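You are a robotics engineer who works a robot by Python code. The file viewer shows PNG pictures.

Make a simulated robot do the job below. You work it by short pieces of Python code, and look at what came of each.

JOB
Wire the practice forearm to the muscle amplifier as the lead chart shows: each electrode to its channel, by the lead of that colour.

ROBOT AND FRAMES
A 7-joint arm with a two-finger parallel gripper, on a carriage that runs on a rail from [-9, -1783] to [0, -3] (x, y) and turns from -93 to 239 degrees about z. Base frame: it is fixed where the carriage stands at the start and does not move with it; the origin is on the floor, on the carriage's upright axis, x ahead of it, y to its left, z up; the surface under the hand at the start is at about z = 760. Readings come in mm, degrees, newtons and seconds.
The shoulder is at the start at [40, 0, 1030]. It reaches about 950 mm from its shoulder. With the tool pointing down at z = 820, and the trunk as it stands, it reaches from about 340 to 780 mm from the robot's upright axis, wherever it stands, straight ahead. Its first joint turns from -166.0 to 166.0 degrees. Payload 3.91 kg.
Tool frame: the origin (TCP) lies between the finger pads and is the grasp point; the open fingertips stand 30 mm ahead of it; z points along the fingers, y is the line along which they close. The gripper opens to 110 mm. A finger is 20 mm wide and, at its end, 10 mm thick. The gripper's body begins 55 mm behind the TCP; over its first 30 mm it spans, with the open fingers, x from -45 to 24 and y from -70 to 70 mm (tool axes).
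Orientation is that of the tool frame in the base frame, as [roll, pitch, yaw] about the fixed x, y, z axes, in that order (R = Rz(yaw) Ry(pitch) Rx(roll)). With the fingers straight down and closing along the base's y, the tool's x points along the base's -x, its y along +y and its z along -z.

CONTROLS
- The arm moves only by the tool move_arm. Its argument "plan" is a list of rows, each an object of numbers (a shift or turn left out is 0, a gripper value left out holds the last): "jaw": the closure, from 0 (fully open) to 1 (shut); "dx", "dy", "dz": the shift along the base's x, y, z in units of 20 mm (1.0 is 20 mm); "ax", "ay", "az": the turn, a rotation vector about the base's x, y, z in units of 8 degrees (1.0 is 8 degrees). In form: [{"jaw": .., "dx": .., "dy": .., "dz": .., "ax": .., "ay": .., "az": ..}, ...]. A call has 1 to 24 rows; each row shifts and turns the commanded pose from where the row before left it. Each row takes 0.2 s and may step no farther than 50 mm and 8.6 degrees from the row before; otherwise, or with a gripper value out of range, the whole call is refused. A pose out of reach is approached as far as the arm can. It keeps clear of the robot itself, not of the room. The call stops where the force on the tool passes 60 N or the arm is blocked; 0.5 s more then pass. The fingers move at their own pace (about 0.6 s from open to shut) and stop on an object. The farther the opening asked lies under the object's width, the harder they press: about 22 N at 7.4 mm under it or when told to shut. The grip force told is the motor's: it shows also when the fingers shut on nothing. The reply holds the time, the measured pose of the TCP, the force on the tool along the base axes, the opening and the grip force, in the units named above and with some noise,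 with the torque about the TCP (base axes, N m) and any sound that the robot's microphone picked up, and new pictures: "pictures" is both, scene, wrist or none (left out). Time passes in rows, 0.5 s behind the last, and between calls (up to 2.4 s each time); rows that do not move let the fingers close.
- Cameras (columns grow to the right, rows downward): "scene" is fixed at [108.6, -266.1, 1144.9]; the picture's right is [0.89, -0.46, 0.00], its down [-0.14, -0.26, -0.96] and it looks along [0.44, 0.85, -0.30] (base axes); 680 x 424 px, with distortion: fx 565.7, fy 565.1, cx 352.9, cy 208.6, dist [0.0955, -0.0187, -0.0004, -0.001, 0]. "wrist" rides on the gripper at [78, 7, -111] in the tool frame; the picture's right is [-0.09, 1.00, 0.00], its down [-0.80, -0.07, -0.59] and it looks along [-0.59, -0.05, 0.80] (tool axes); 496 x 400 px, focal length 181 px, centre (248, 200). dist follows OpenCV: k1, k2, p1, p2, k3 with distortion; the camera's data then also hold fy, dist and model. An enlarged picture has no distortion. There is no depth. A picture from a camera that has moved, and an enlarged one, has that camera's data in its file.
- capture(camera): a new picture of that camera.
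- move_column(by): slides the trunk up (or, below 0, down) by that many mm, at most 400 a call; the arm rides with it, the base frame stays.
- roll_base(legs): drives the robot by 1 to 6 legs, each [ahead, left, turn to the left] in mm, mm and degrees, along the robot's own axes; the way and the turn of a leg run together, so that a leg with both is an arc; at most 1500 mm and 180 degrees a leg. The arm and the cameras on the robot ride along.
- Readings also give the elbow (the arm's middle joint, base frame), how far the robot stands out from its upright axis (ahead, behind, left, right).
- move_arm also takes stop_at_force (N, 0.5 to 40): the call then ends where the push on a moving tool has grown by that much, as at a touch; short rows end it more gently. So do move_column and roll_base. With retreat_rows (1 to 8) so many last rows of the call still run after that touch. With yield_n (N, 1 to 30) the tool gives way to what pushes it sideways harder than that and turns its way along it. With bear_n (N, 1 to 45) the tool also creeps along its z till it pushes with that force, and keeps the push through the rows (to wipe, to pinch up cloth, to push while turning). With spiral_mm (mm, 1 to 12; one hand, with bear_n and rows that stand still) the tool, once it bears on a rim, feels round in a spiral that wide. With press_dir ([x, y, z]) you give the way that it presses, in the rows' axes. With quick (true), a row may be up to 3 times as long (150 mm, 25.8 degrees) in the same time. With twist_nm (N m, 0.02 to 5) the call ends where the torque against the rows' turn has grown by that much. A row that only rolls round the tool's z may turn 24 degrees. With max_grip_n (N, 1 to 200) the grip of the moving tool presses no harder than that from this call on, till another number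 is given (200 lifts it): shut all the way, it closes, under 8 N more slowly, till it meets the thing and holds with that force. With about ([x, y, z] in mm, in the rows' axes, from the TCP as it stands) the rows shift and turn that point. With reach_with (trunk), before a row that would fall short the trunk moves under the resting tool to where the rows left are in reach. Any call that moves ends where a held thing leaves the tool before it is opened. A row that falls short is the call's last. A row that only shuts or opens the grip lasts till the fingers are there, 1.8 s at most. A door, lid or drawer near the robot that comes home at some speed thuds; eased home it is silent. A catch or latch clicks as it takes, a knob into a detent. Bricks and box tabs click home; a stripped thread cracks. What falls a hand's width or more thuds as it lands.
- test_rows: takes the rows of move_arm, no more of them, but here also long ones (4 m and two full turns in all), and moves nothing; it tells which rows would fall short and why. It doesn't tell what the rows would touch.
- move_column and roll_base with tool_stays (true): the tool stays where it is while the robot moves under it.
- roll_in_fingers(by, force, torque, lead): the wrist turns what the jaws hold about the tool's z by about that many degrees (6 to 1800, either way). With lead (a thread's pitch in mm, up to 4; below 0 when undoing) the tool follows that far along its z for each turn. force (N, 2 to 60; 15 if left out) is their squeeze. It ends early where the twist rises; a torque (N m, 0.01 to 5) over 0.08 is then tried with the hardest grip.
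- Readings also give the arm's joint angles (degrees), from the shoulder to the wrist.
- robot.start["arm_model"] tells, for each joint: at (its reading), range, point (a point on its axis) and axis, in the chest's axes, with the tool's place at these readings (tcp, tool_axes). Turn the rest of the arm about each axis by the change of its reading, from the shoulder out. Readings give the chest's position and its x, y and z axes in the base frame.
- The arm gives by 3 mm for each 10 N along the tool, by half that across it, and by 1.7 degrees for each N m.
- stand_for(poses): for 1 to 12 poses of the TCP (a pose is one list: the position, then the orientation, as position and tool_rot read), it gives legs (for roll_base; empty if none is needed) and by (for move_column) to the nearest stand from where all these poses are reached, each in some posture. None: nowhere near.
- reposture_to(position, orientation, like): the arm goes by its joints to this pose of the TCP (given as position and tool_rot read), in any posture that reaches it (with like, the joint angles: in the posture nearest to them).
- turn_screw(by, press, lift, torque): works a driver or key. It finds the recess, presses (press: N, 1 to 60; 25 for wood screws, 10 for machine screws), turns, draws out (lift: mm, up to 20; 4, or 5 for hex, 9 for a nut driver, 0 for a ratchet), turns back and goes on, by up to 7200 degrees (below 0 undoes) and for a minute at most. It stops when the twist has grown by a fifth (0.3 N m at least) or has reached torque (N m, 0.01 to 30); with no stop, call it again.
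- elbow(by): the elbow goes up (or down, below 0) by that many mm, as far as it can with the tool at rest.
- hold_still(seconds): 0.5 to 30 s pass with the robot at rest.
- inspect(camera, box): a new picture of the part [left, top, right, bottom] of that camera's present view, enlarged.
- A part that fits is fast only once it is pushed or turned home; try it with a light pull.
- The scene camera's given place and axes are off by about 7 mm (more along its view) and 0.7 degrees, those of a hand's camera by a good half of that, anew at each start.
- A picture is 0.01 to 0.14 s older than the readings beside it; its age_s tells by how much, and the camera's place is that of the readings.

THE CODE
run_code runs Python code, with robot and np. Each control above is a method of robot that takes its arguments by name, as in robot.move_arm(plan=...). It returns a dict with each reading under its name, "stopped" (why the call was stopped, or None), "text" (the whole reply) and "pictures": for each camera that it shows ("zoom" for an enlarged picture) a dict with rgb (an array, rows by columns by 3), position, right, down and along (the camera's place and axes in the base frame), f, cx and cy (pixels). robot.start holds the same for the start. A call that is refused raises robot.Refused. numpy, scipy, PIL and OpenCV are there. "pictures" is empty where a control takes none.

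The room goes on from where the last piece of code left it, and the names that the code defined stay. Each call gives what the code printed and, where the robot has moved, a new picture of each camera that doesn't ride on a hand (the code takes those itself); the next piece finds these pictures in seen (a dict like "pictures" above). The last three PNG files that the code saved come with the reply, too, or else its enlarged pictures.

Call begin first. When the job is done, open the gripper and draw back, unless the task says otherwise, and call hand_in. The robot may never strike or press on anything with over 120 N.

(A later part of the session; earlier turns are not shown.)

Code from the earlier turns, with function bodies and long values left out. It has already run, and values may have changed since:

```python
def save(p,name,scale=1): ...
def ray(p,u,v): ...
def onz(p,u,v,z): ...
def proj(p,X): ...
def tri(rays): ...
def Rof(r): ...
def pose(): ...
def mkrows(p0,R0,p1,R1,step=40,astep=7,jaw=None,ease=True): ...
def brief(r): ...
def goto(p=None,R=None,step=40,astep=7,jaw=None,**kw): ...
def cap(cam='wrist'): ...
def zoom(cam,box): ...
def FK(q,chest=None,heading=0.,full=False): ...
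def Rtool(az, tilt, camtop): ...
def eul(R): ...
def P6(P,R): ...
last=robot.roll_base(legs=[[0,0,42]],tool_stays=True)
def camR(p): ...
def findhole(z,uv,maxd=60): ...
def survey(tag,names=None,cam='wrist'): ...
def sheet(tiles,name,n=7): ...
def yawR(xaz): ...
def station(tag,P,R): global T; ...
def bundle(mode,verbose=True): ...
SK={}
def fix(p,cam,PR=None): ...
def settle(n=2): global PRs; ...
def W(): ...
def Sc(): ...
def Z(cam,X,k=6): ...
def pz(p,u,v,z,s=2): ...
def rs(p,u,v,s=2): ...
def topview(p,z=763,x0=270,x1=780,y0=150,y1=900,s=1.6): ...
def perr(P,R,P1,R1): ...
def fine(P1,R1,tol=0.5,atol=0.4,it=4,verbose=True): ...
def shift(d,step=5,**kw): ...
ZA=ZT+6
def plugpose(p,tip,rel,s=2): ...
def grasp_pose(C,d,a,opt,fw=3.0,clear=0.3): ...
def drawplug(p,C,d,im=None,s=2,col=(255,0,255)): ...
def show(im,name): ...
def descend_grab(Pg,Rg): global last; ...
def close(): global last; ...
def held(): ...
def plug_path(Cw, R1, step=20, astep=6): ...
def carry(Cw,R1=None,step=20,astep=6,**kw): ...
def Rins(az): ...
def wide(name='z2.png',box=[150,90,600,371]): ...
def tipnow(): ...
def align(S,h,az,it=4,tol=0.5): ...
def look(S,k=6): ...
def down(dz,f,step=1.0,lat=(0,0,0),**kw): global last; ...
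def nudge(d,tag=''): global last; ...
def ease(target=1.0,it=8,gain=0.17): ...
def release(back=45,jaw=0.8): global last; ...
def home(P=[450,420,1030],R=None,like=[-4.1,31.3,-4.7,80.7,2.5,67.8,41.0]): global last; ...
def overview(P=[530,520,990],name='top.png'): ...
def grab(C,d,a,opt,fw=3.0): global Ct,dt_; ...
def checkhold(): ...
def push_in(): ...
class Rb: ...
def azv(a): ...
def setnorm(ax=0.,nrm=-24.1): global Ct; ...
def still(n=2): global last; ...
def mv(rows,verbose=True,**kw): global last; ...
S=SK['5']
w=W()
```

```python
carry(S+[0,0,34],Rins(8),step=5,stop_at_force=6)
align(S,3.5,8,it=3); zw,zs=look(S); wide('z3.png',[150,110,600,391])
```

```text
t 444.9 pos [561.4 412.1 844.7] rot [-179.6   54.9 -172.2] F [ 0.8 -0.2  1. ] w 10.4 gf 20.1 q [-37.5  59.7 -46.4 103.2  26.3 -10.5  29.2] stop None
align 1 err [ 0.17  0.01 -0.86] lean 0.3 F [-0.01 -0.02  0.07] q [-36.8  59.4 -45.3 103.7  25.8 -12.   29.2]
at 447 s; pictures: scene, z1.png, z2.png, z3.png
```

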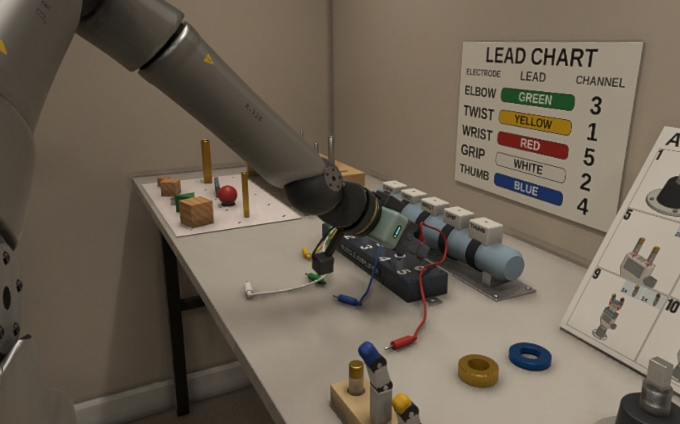

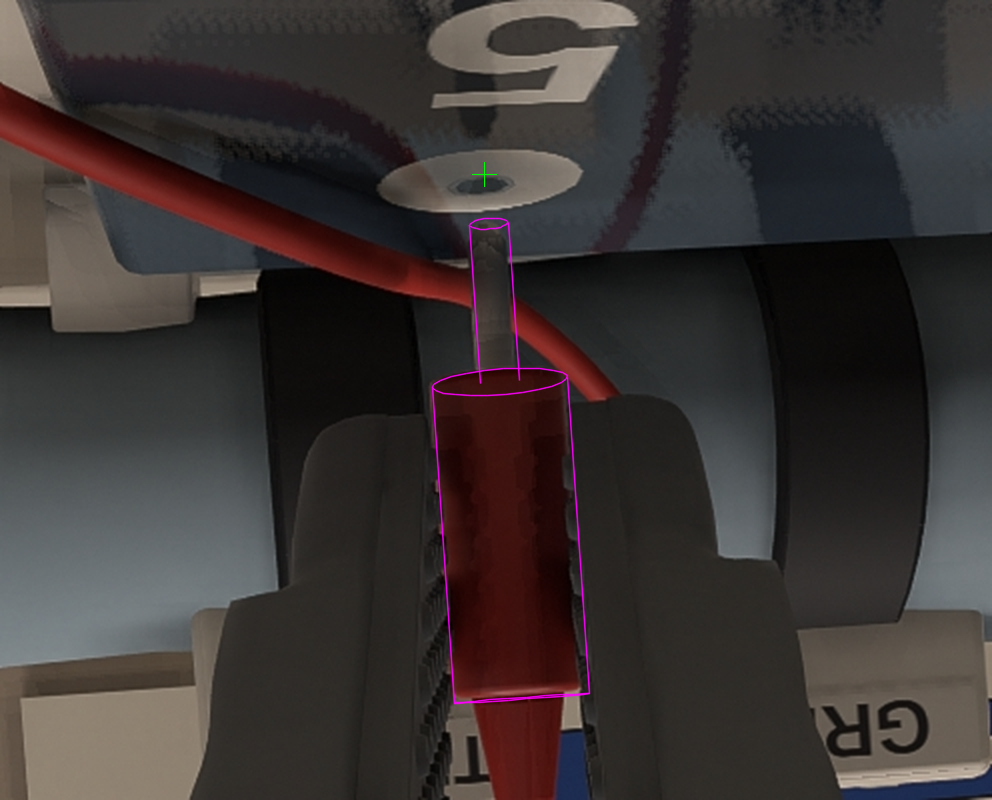

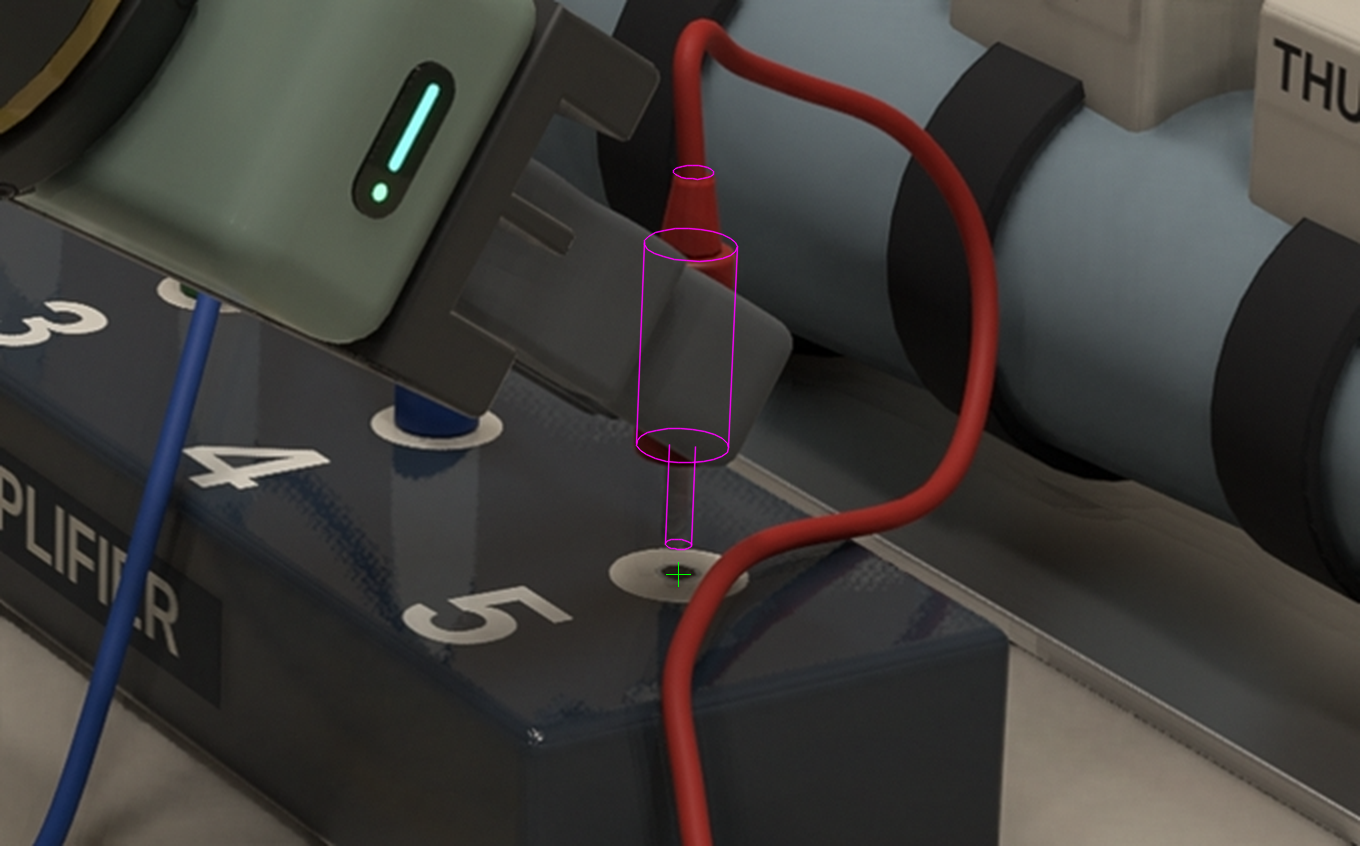

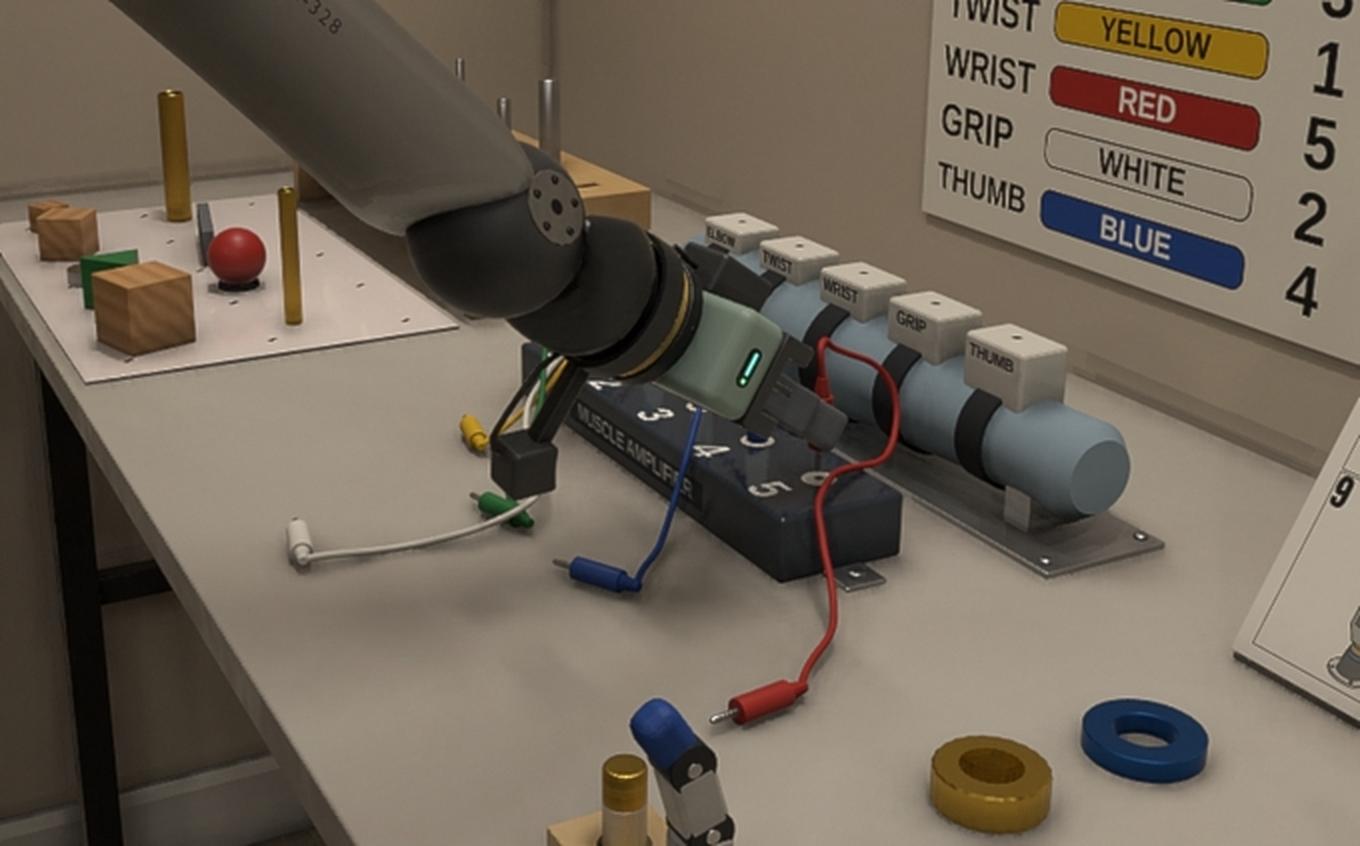

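```python
sp=[(695,800),(680,720),(685,650),(705,600),(735,560),(790,535),(860,522),(930,500),(975,420)]
wp=np.array([(0,107),(100,160),(200,208),(300,250),(400,278),(470,290),(520,315),(570,355),(605,395)],float)
wi=np.vstack([np.linspace(wp[i],wp[i+1],15) for i in range(len(wp)-1)])
for s_ in sp:
    best=min((tri([rs(zs,*s_),rs(zw,*q)]) for q in wi),key=lambda t:t[1][0])
    print(s_,best[0]-S,round(best[1][0],2))
```

```text
(695, 800) [-23.25 -40.    -5.18] 5.37
(680, 720) [-25.54 -38.22   0.42] 0.66
(685, 650) [-19.28 -29.62   4.51] 0.09
(705, 600) [-10.68 -21.38   6.51] 0.09
(735, 560) [ -0.33 -13.1    7.07] 0.06
(790, 535) [12.82 -6.78  5.65] 0.02
(860, 522) [27.54 -2.1   2.9 ] 0.02
(930, 500) [43.79  4.31  0.64] 0.01
(975, 420) [60.07 16.51  4.88] 0.05
at 447 s; pictures: none, as the robot has not moved
```

```python
push_in(); zw,zs=look(S)
```

```text
down: tip-S [-1.    0.16 -3.9 ] F [1.5 2.3 1.7] [1.13 2.13 1.76] T [0.14, -0.09, 0.04] w 10.3 stop  []
down: tip-S [-1.23 -1.3  -5.94] F [0.6 0.2 2. ] [0.64 0.11 2.14] T [-0.01, -0.1, 0.0] w 10.3 stop  []
down: tip-S [-0.7  -1.22 -8.06] F [-0.2 -1.3  4.4] [0.13 0.09 5.03] T [0.0, -0.11, -0.01] w 10.3 stop  []
down: tip-S [-1.16  0.84 -9.57] F [-0.1  0.5  8.4] [-0.16  0.43  8.95] T [0.01, -0.16, 0.03] w 10.3 stop  []
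down: tip-S [ -0.72  -0.49 -12.71] F [0.1 0.1 6.7] [0.16 0.19 7.32] T [-0.03, -0.17, 0.01] w 10.3 stop  ['heard: snap']
down: tip-S [ -0.43  -0.17 -14.58] F [-0.4 -0.3 13.7] [-1.18 -0.71 12.9 ] T [0.03, -0.25, 0.0] w 10.3 stop  []
at 457 s; pictures: scene, z1.png, z2.png
```

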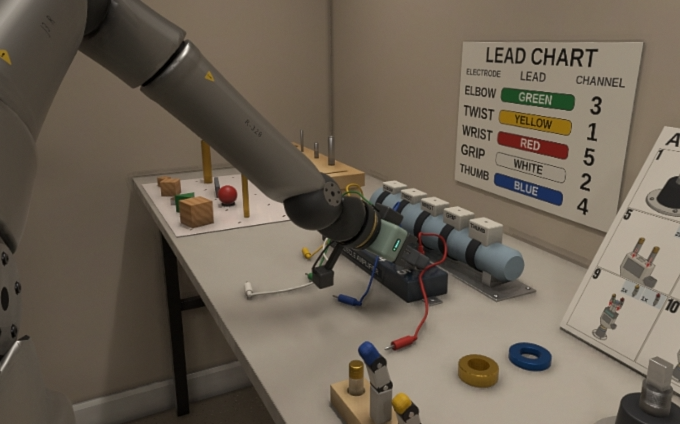

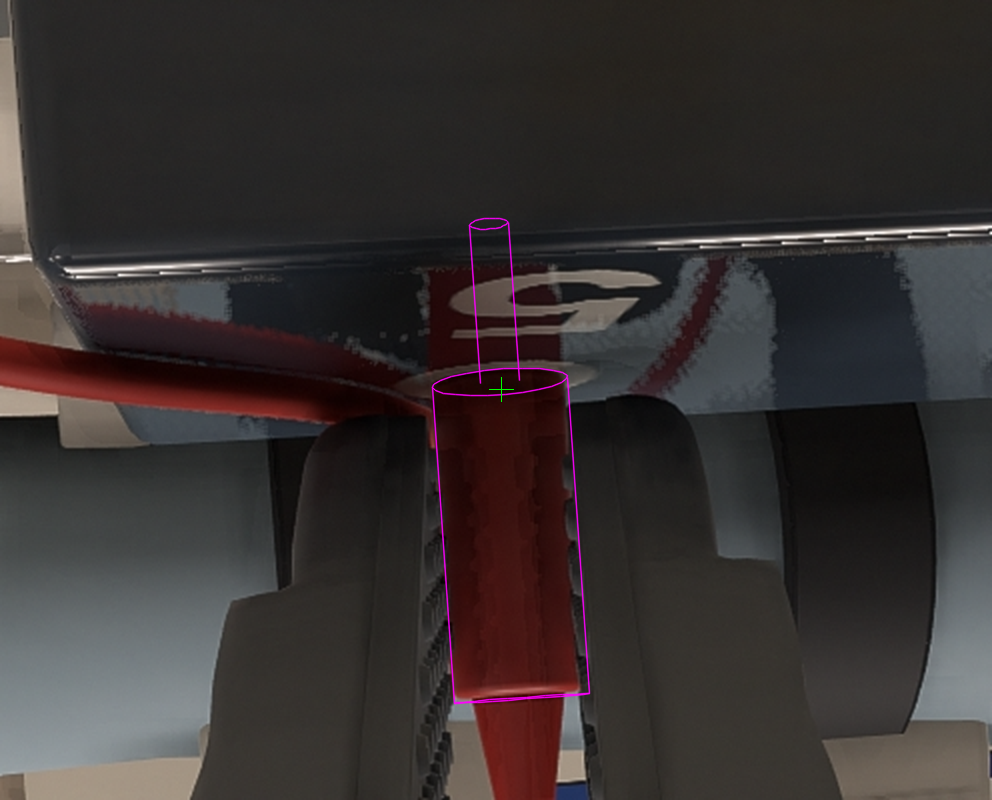

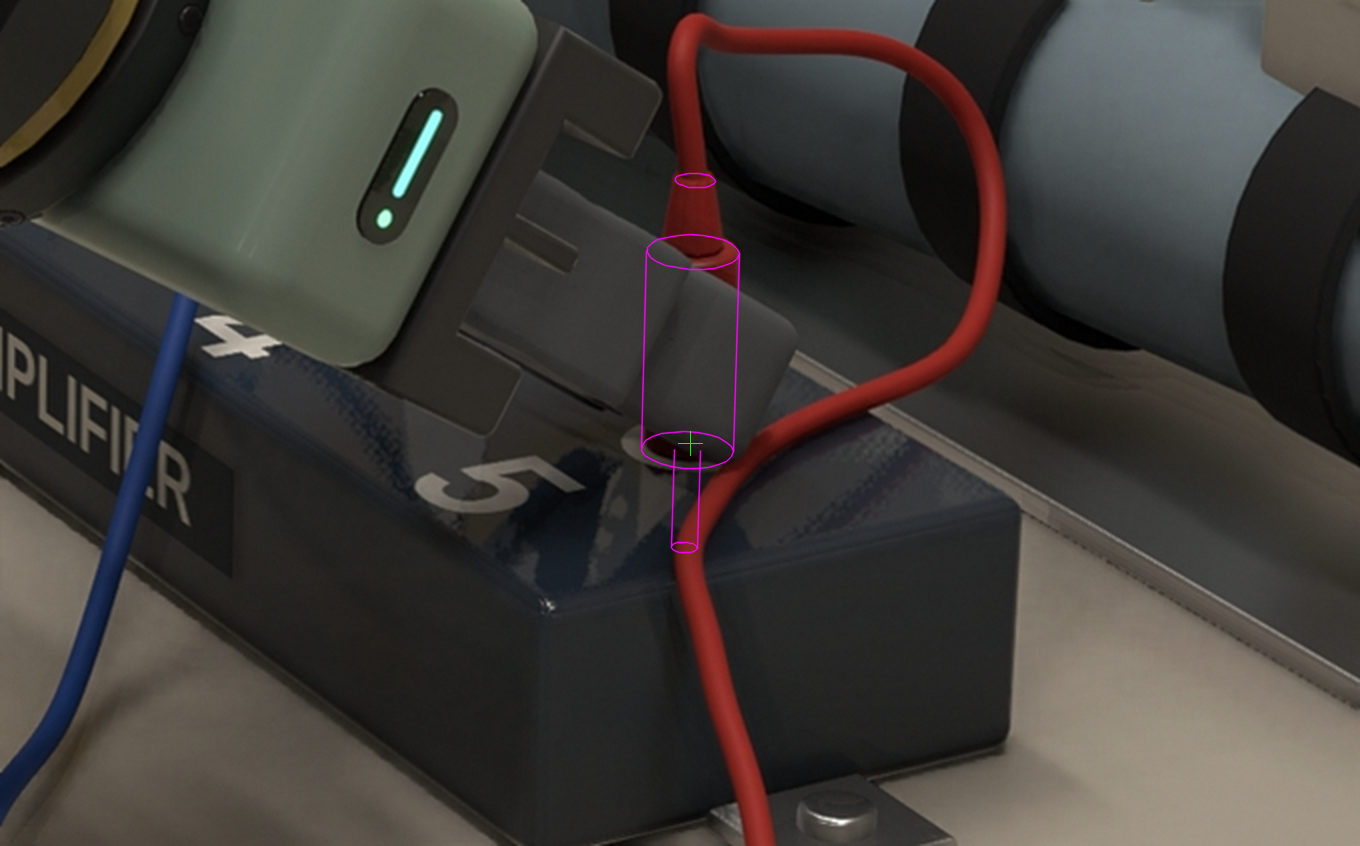

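```python
ease(-2.0); ease(1.0,it=2)
release()
shift([-40,-15,100],step=15); settle(1)
za=Z('wrist',S+[0,90,15],2); save(za,'z2.png',2)
shift([0,0,80],step=25)
home()
w=overview([450,480,1010]); zs=wide('z3.png',[200,140,560,365])
```

```text
ease tip-S [ -0.6   -0.22 -14.56] F [-0.17 -0.06  6.94]
ease tip-S [ -0.61  -0.29 -14.58] F [0.4  0.46 3.34]
ease tip-S [ -0.61  -0.29 -14.58] F [-0.05  0.47  2.92]
ease tip-S [ -0.59  -0.3  -14.63] F [0.3  0.58 1.35]
ease tip-S [ -0.56  -0.23 -14.54] F [1.58 1.94 0.25]
ease tip-S [ -0.57  -0.23 -14.57] F [-0.05  0.43 -2.8 ]
ease tip-S [ -0.52  -0.25 -14.48] F [-0.99 -0.01 -1.72]
ease tip-S [ -0.52  -0.32 -14.54] F [ 1.92 -0.91 -0.03]
t 468.5 pos [522.4 405.8 850.7] rot [-179.7   55.3 -171.6] F [-0.5 -0.3 -0.6] w 22.6 gf 0.1 q [-42.6  57.1 -47.4 110.   27.8 -13.3  29. ] stop None
t 470.5 pos [481.5 389.5 949.1] rot [-179.7   55.2 -171.6] F [0.1 0.4 0. ] w 22.6 gf 0.0 q [-55.   45.6 -59.5 118.   27.2  -6.3  24.5] stop None
t 472.2 pos [ 483.2  391.5 1031.3] rot [-179.6   55.2 -171.6] F [0.4 1.1 0.6] w 22.6 gf 0.1 q [-62.4  40.9 -71.2 115.1  25.1   4.3  21.9] stop None
t 474.9 pos [ 450.3  418.7 1029.1] rot [-179.9    0.2 -180. ] F [ 0.2  0.2 -0.1] w 22.6 gf 0.1 q [-5.  31.  -4.7 81.4  2.3 67.6 41.4] stop None
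t 475.7 pos [ 448.4  479.8 1008.6] rot [ 179.9   -0.3 -180. ] F [-0.1 -1.   0.3] w 22.6 gf 0.1 q [-8.2 38.7 -3.9 71.7  2.8 69.9 45.5] stop None
at 476 s; pictures: scene, z2.png, top.png, z3.png
```

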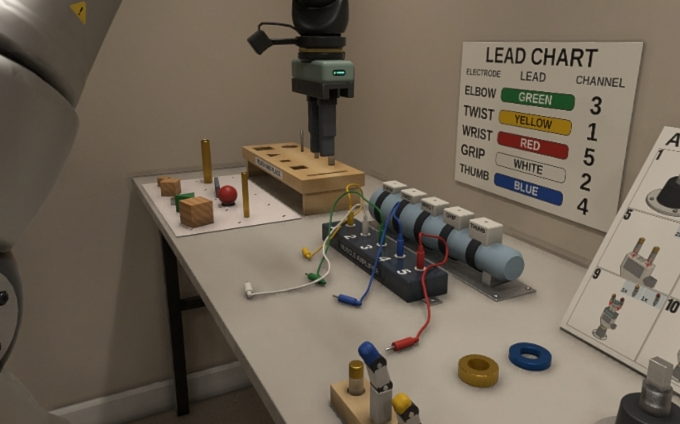

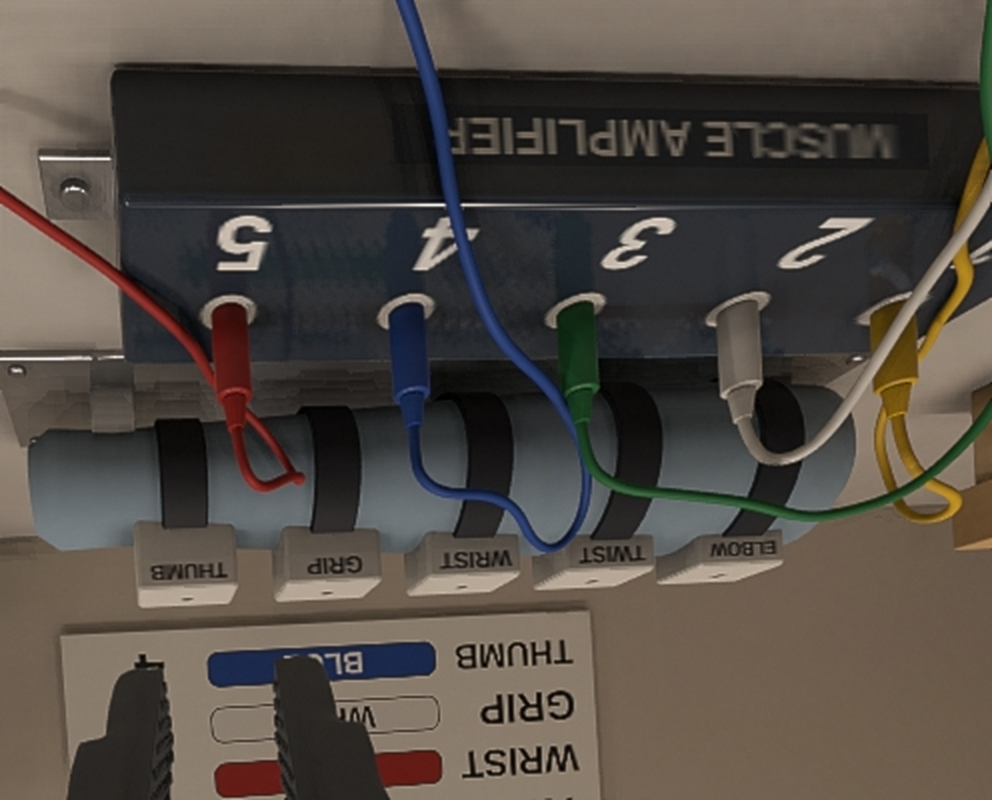

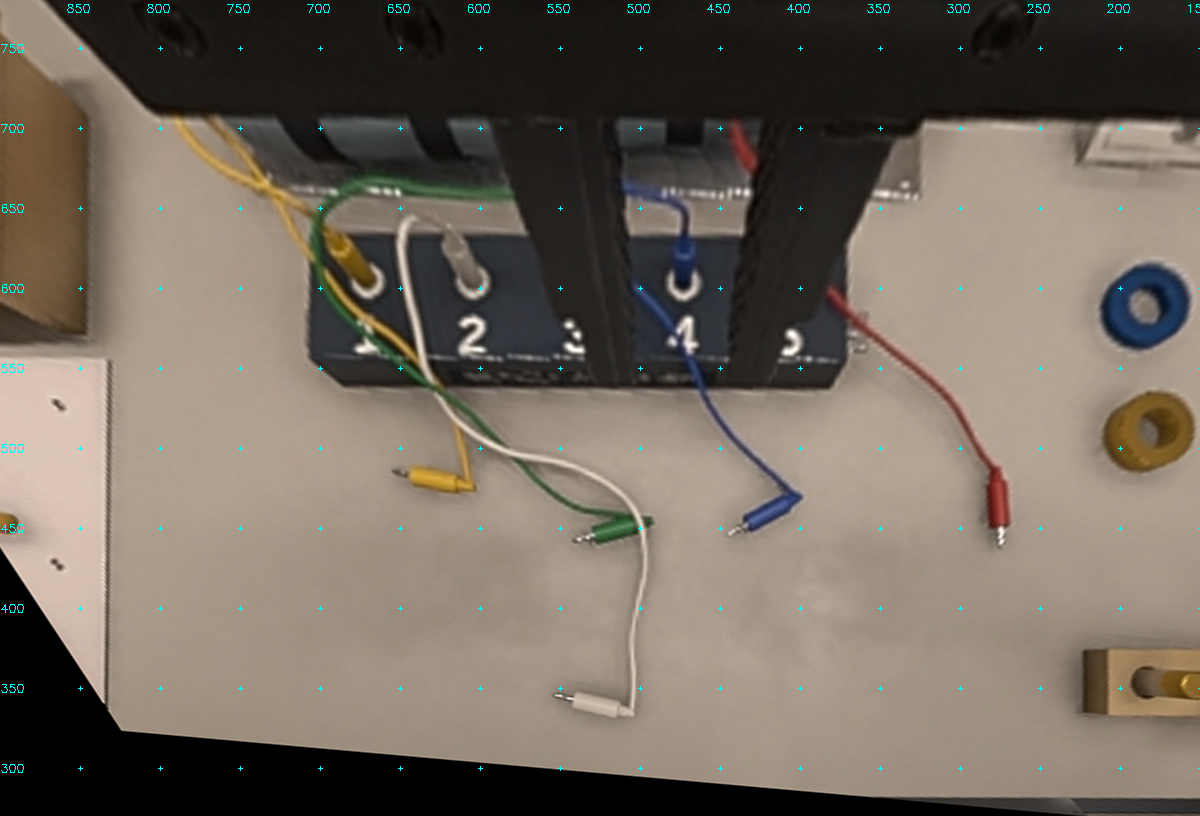

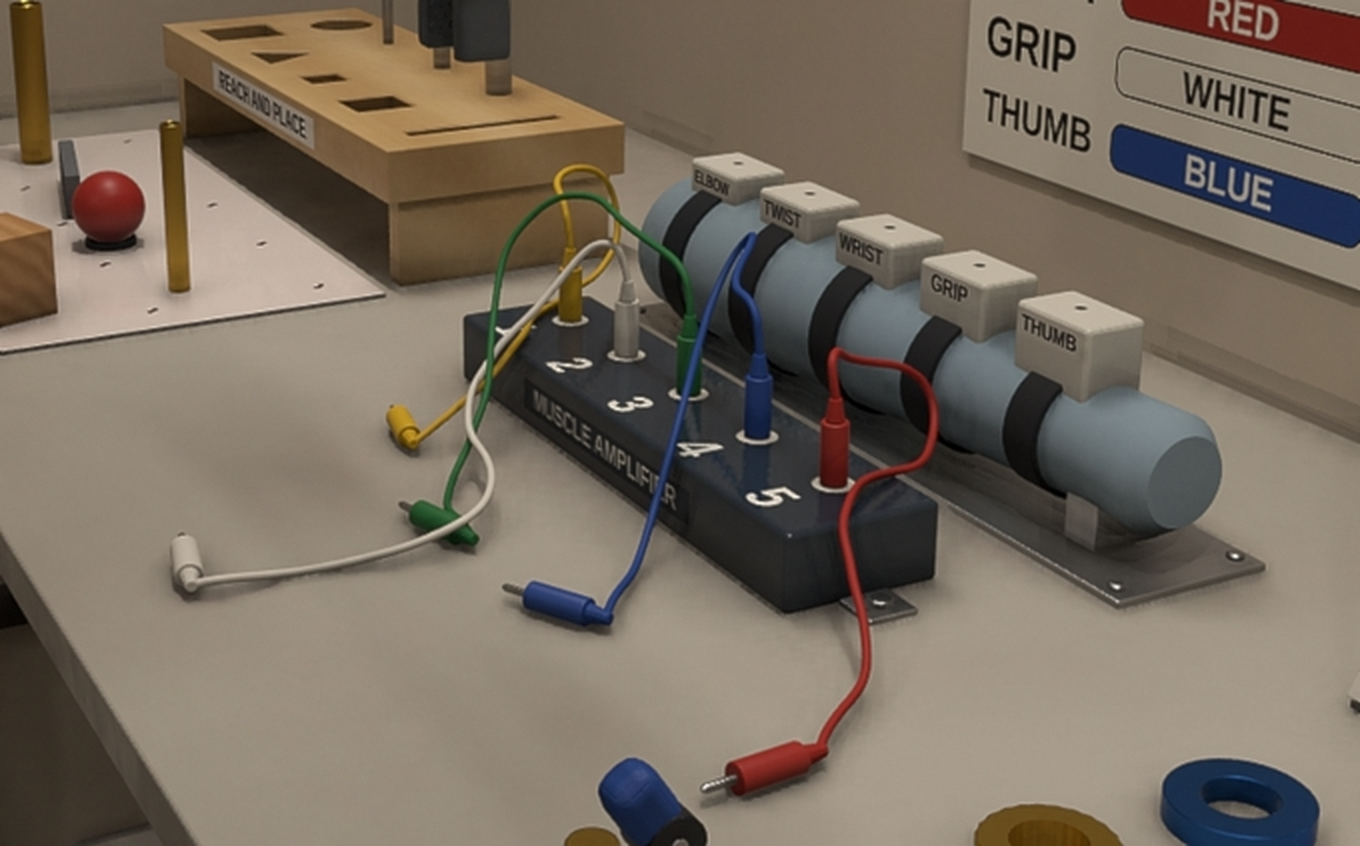

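```python
C,d=np.array([340,527,ZA]),azv(75)
Pg,Rg=grasp_pose(C,d,10,2,fw=0)
goto(Pg+[0,0,150],Rg,jaw=0.77); goto(Pg+[0,0,35],Rg,step=15); settle(1); print(last['elbow'])
za=Z('wrist',C,4); show(drawplug(za,C,d),'z1.png')
```

```text
t 478.8 pos [338.  522.8 945.3] rot [-179.8   10.  -104.7] F [ 0.7 -0.3 -0.2] w 25.2 gf 0.1 q [ -5.2  33.5  14.6  93.6  -7.7  44.4 -12. ] stop None
t 480.8 pos [340.4 521.3 826.2] rot [ 179.7   10.4 -105.1] F [ 0.6 -0.1 -0.7] w 25.2 gf 0.0 q [ -6.5  44.3  12.2  96.5  -9.8  30.3 -11. ] stop None
[221.3, 248.1, 1274.4]
at 481 s; pictures: scene, z1.png
```

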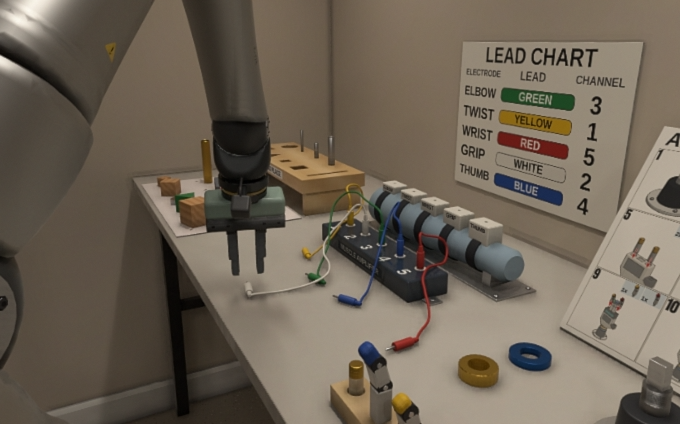

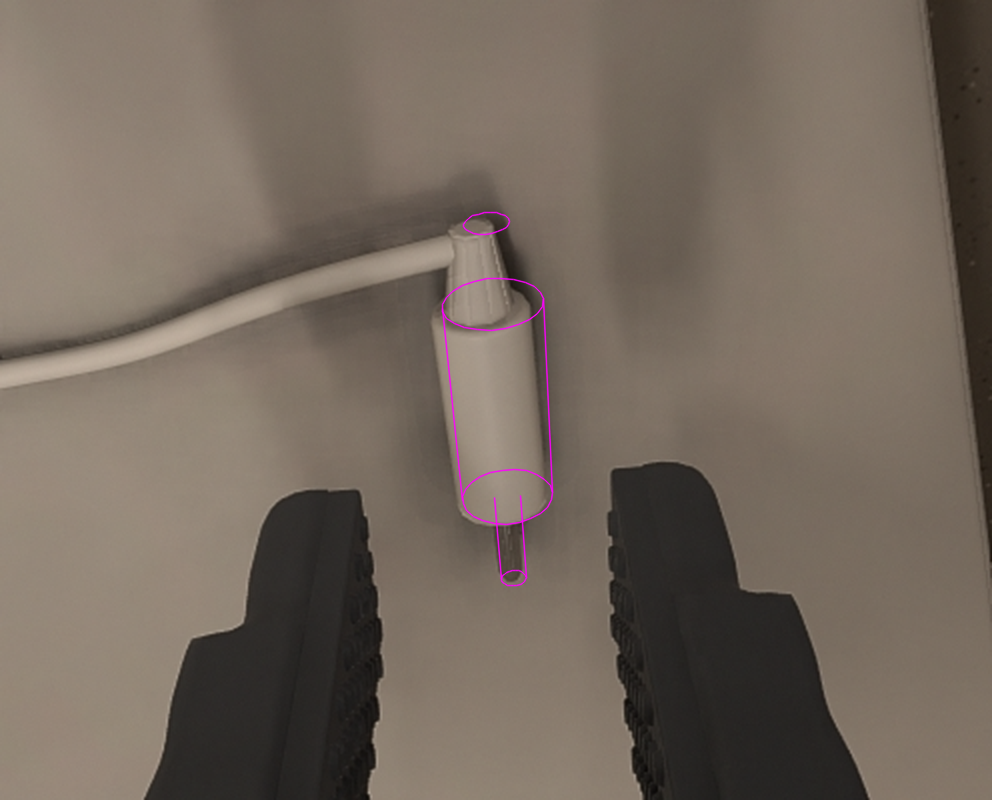

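```python
C,d=plugpose(za,(512,581),(470,229)); print(C,d)
grab(C,d,10,2,fw=1.0)
carry([345,530,830],None,step=8)
carry([345,620,835],None,step=8); settle(1); wide('z1.png',[170,140,530,365])
carry([372,680,800],Rtool(85,10,False),step=8); settle(1); wide('z2.png',[170,140,530,365])
```

```text
len 52.05651973233597
[341.22 527.27 766.2 ] [0.23 0.97 0.  ]
t 481.8 pos [340.2 523.6 820.6] rot [-179.7    9.8 -103.4] F [ 0.3 -0.2 -0.1] w 25.2 gf 0.0 q [ -7.   45.2  12.1  95.6 -10.6  31.  -11.7] stop None
t 483.1 pos [340.5 523.  798.8] rot [ 179.8   10.  -103. ] F [ 0.3 -0.7 -0.1] w 25.2 gf 0.1 q [ -6.7  47.6  12.2  95.4 -10.8  28.8 -12.4] stop None
touch [ 0.84  1.03 -0.18] stopped in row 12: the force on the tool changed by as much as was asked; the commanded pose now lies on the row's line, as far along as the tool got
rest [ 0.84  1.03 -0.18] [0.09, -0.25, -0.1] [ 0.05 -0.21  0.36]
t 488.6 pos [341.1 524.2 791.6] rot [ 179.8    9.9 -103.6] F [-0.1 -1.5 -0.4] w 10.8 gf 19.7 q [ -7.   48.4  11.8  95.3 -10.8  28.1 -11.9] stop None
plug in hand [ 1.4   0.51 25.54]
[-0.99  0.    0.17]
t 491.0 pos [342.5 526.9 853.6] rot [ 179.8    9.9 -103.5] F [-0.7  0.   0.1] w 10.8 gf 20.0 q [ -5.8  42.3  13.5  94.6  -9.5  35.  -12.7] stop None
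t 493.9 pos [346.7 616.2 862.4] rot [ 179.8    9.9 -103.6] F [-0.5  0.2 -0.3] w 10.8 gf 19.8 q [-12.4  51.7  12.6  73.9  -9.7  45.9  -9.5] stop None
t 496.8 pos [370.  678.4 825. ] rot [-179.8   10.2  -94.9] F [ 0.3  0.  -0.1] w 10.8 gf 19.3 q [-14.   66.4  14.8  50.6 -11.4  54.7 -19.1] stop None
at 497 s; pictures: scene, z1.png, z2.png
```

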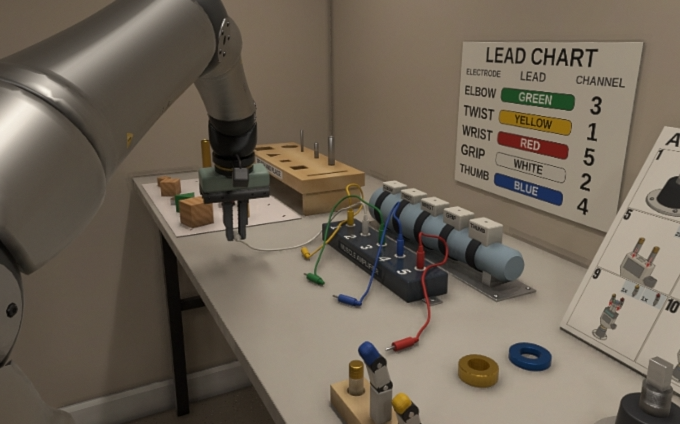

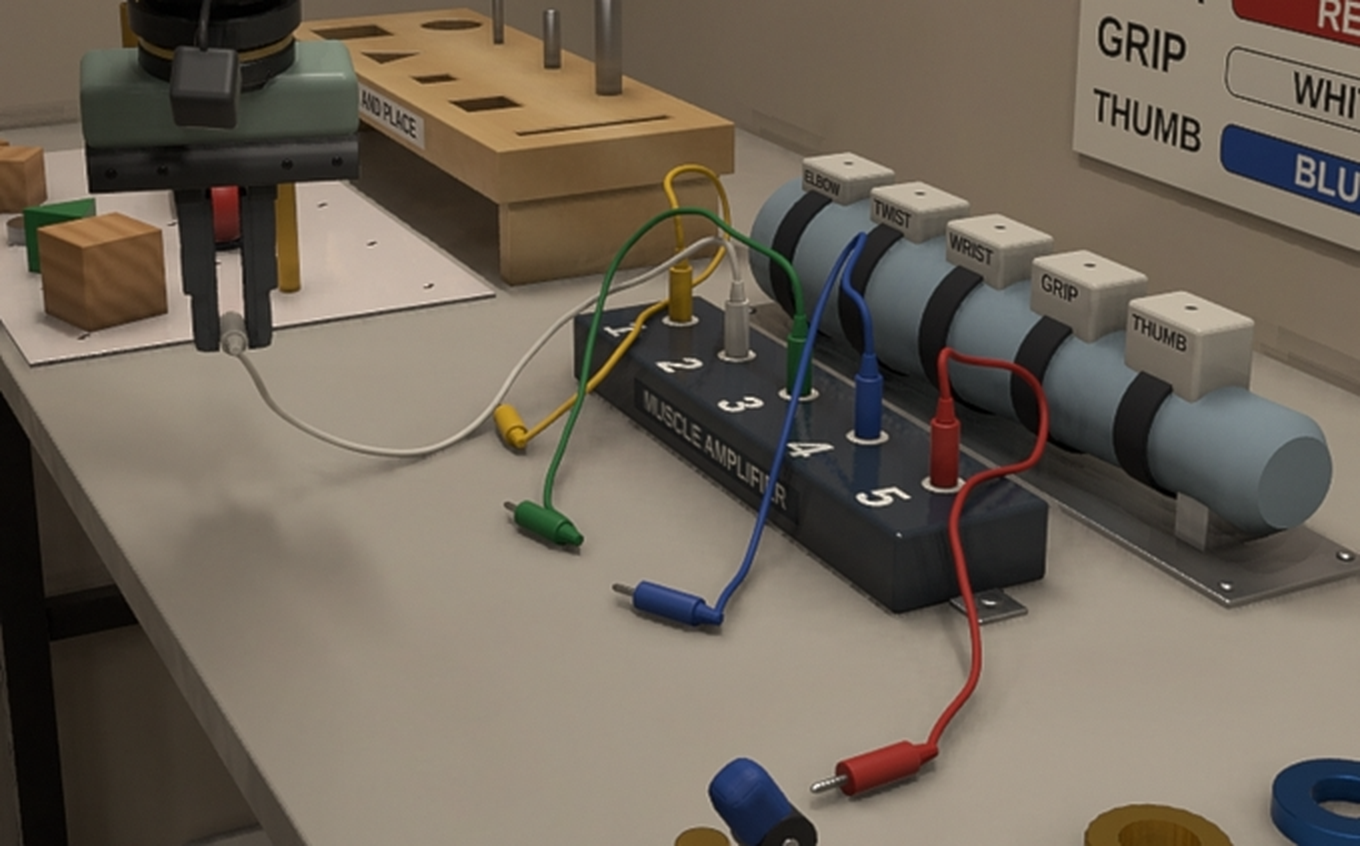

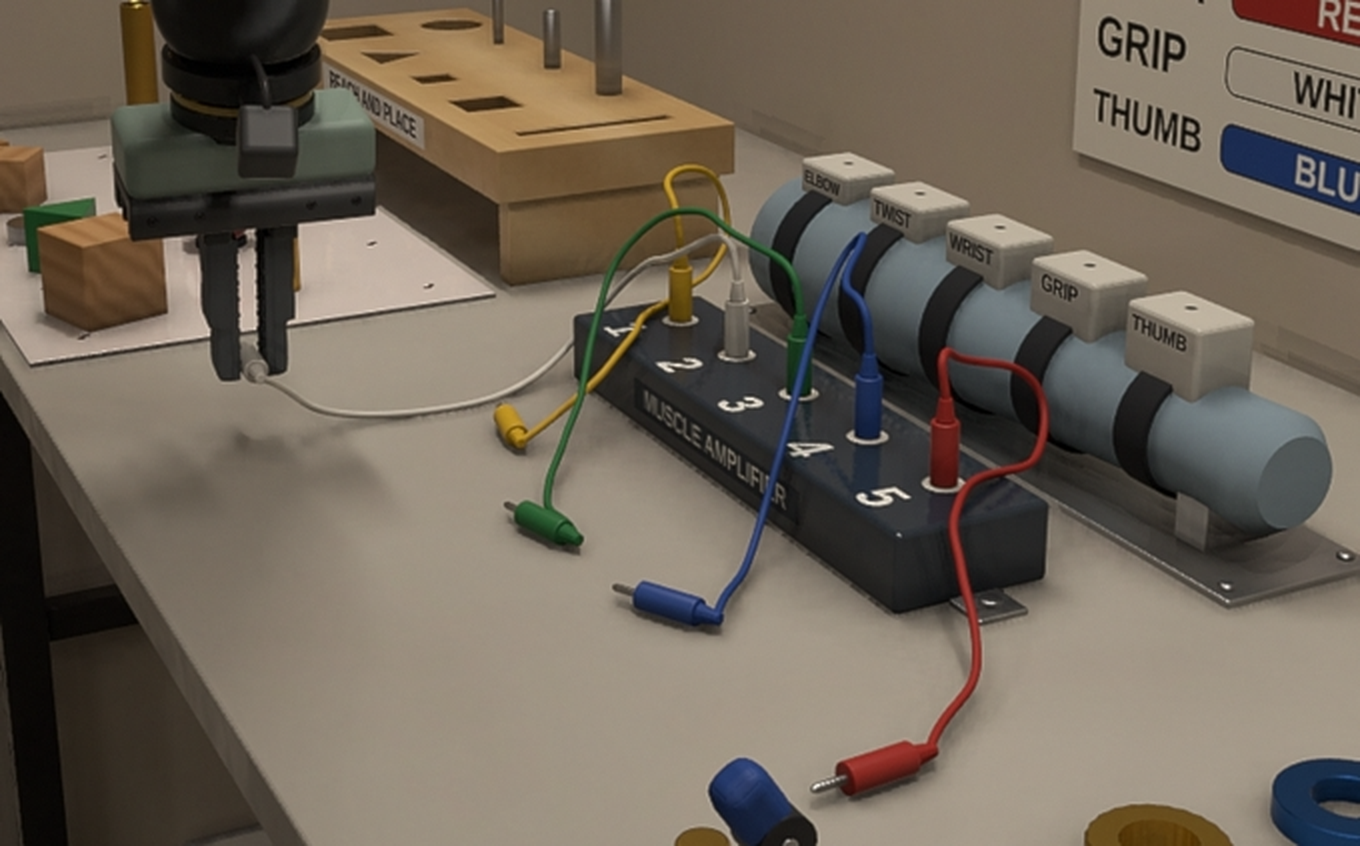

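```python
carry([365,688,771],None,step=6)
shift([0,0,-7],step=1,stop_at_force=2.5)
last=robot.move_arm(plan=[dict(jaw=0.87),dict(jaw=0.82),dict(jaw=0.77),dict(jaw=0.77)])
shift([0,0,40],step=8); shift([0,-30,110],step=25)
C,d=np.array([450,515,ZA]),azv(107)
Pg,Rg=grasp_pose(C,d,25,2,fw=1)
goto(Pg+[-20,0,150],Rg); goto(Pg+[-5,0,50],Rg,step=15); settle(1); print(last['elbow'])
za=Z('wrist',C,3); show(drawplug(za,C,d),'z1.png'); wide('z2.png',[170,140,530,365])
```

```text
t 498.7 pos [364.7 687.1 796.1] rot [-179.8   10.2  -94.9] F [-0.8 -0.3 -0.4] w 10.8 gf 19.1 q [-15.   69.7  14.4  48.4 -11.6  53.5 -18.7] stop None
t 500.4 pos [365.5 685.3 792. ] rot [-179.8   10.2  -94.9] F [ 0.4 -0.9  2. ] w 10.8 gf 19.5 q [-14.9  70.2  14.4  48.4 -11.6  53.  -18.8] stop None
t 503.2 pos [366.3 685.6 830.5] rot [-179.8   10.2  -94.9] F [ 0.2 -0.2 -0.7] w 24.7 gf 0.1 q [-14.8  67.   14.6  48.5 -11.2  56.1 -18.8] stop None
t 504.7 pos [365.9 654.6 939.6] rot [-179.8   10.3  -94.9] F [ 0.4 -0.6 -0.5] w 24.7 gf 0.0 q [-12.1  53.9  15.6  56.7  -9.8  61.1 -19.4] stop None
t 506.3 pos [433.5 504.3 942.6] rot [-179.9   24.9  -72.8] F [ 0.5  0.3 -0.2] w 24.7 gf 0.0 q [ 21.1  43.   34.3  86.6  -1.   43.7 -62.1] stop None
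t 508.1 pos [447.4 503.7 842.1] rot [-180.    24.9  -72.8] F [-0.9 -0.7  0.4] w 24.7 gf 0.0 q [ 20.1  53.1  31.7  86.1  -3.5  35.3 -65. ] stop None
[326.5, 163.6, 1233.9]
at 509 s; pictures: scene, z1.png, z2.png
```

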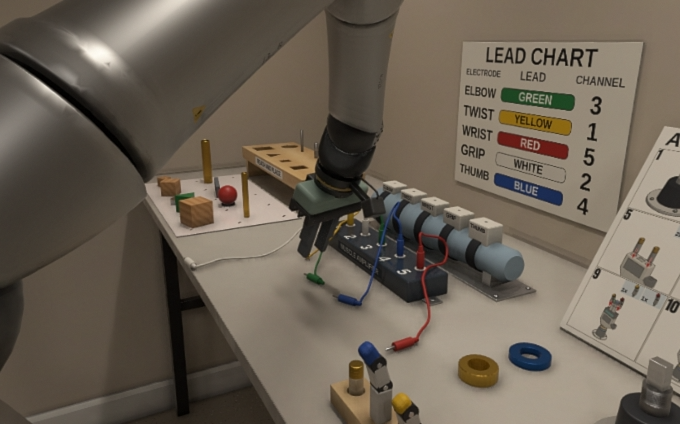

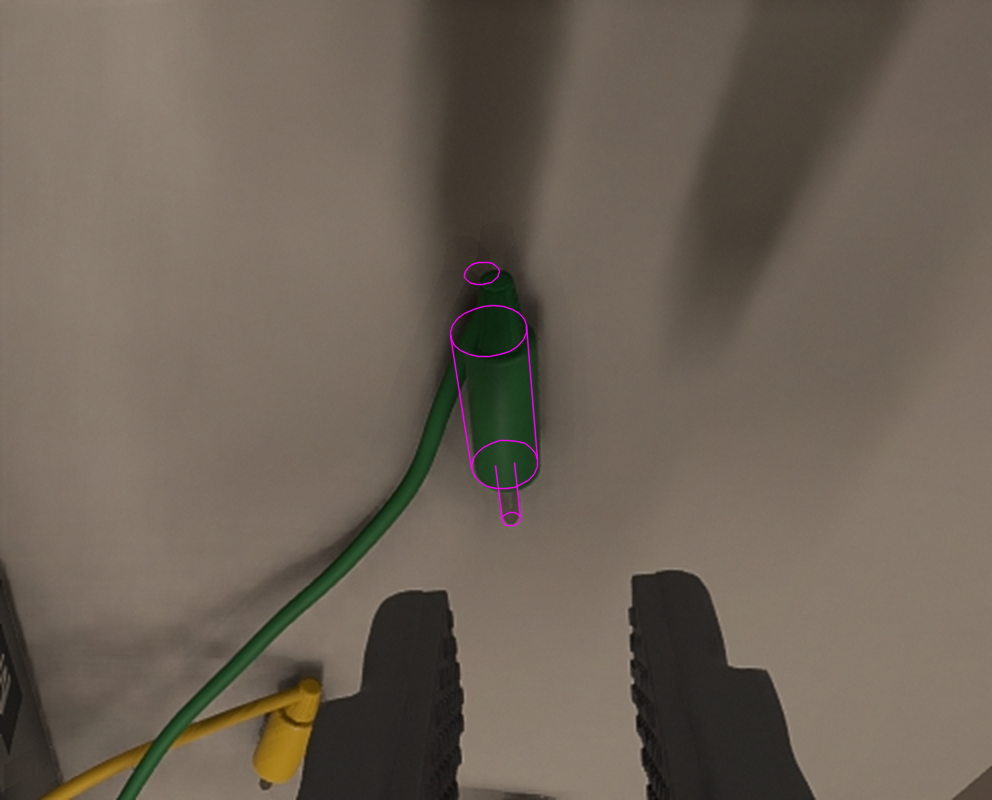

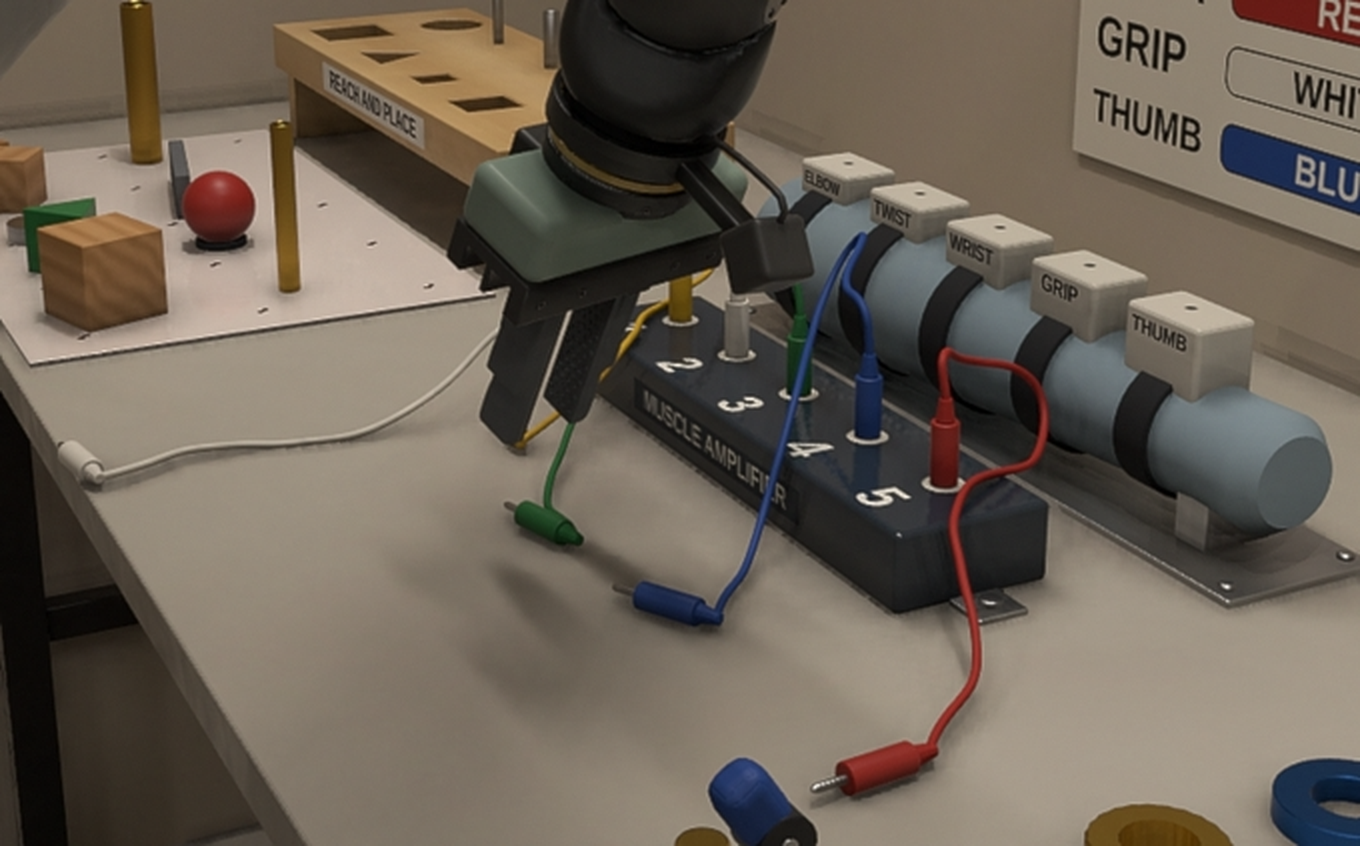

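```python
C,d=plugpose(za,(511,524),(497,281)); print(C,d)
Pg,Rg=grasp_pose(C,d,0,2,fw=0,clear=3.9)
goto(Pg+[0,0,35],Rg,step=10); goto(Pg+[0,0,12],Rg,step=6); settle(1)
za=Z('wrist',C,5); show(drawplug(za,C,d),'z1.png'); zs=Z('scene',C,6); show(drawplug(zs,C,d),'z2.png')
```

```text
len 51.943398809758406
[448.46 516.13 766.2 ] [-0.25  0.97  0.  ]
t 509.8 pos [448.2 514.9 828.2] rot [179.8  -0.2 -75.8] F [ 0.1  0.1 -0.2] w 24.7 gf 0.1 q [ -0.4  55.7  13.8  71.7 -14.1  54.4 -46.4] stop None
t 510.8 pos [449.6 516.6 806.1] rot [-179.9    0.2  -75.6] F [ 0.5  0.5 -0.8] w 24.7 gf 0.1 q [ -0.5  57.7  13.5  71.7 -14.4  52.  -46.3] stop None
at 511 s; pictures: scene, z1.png, z2.png
```

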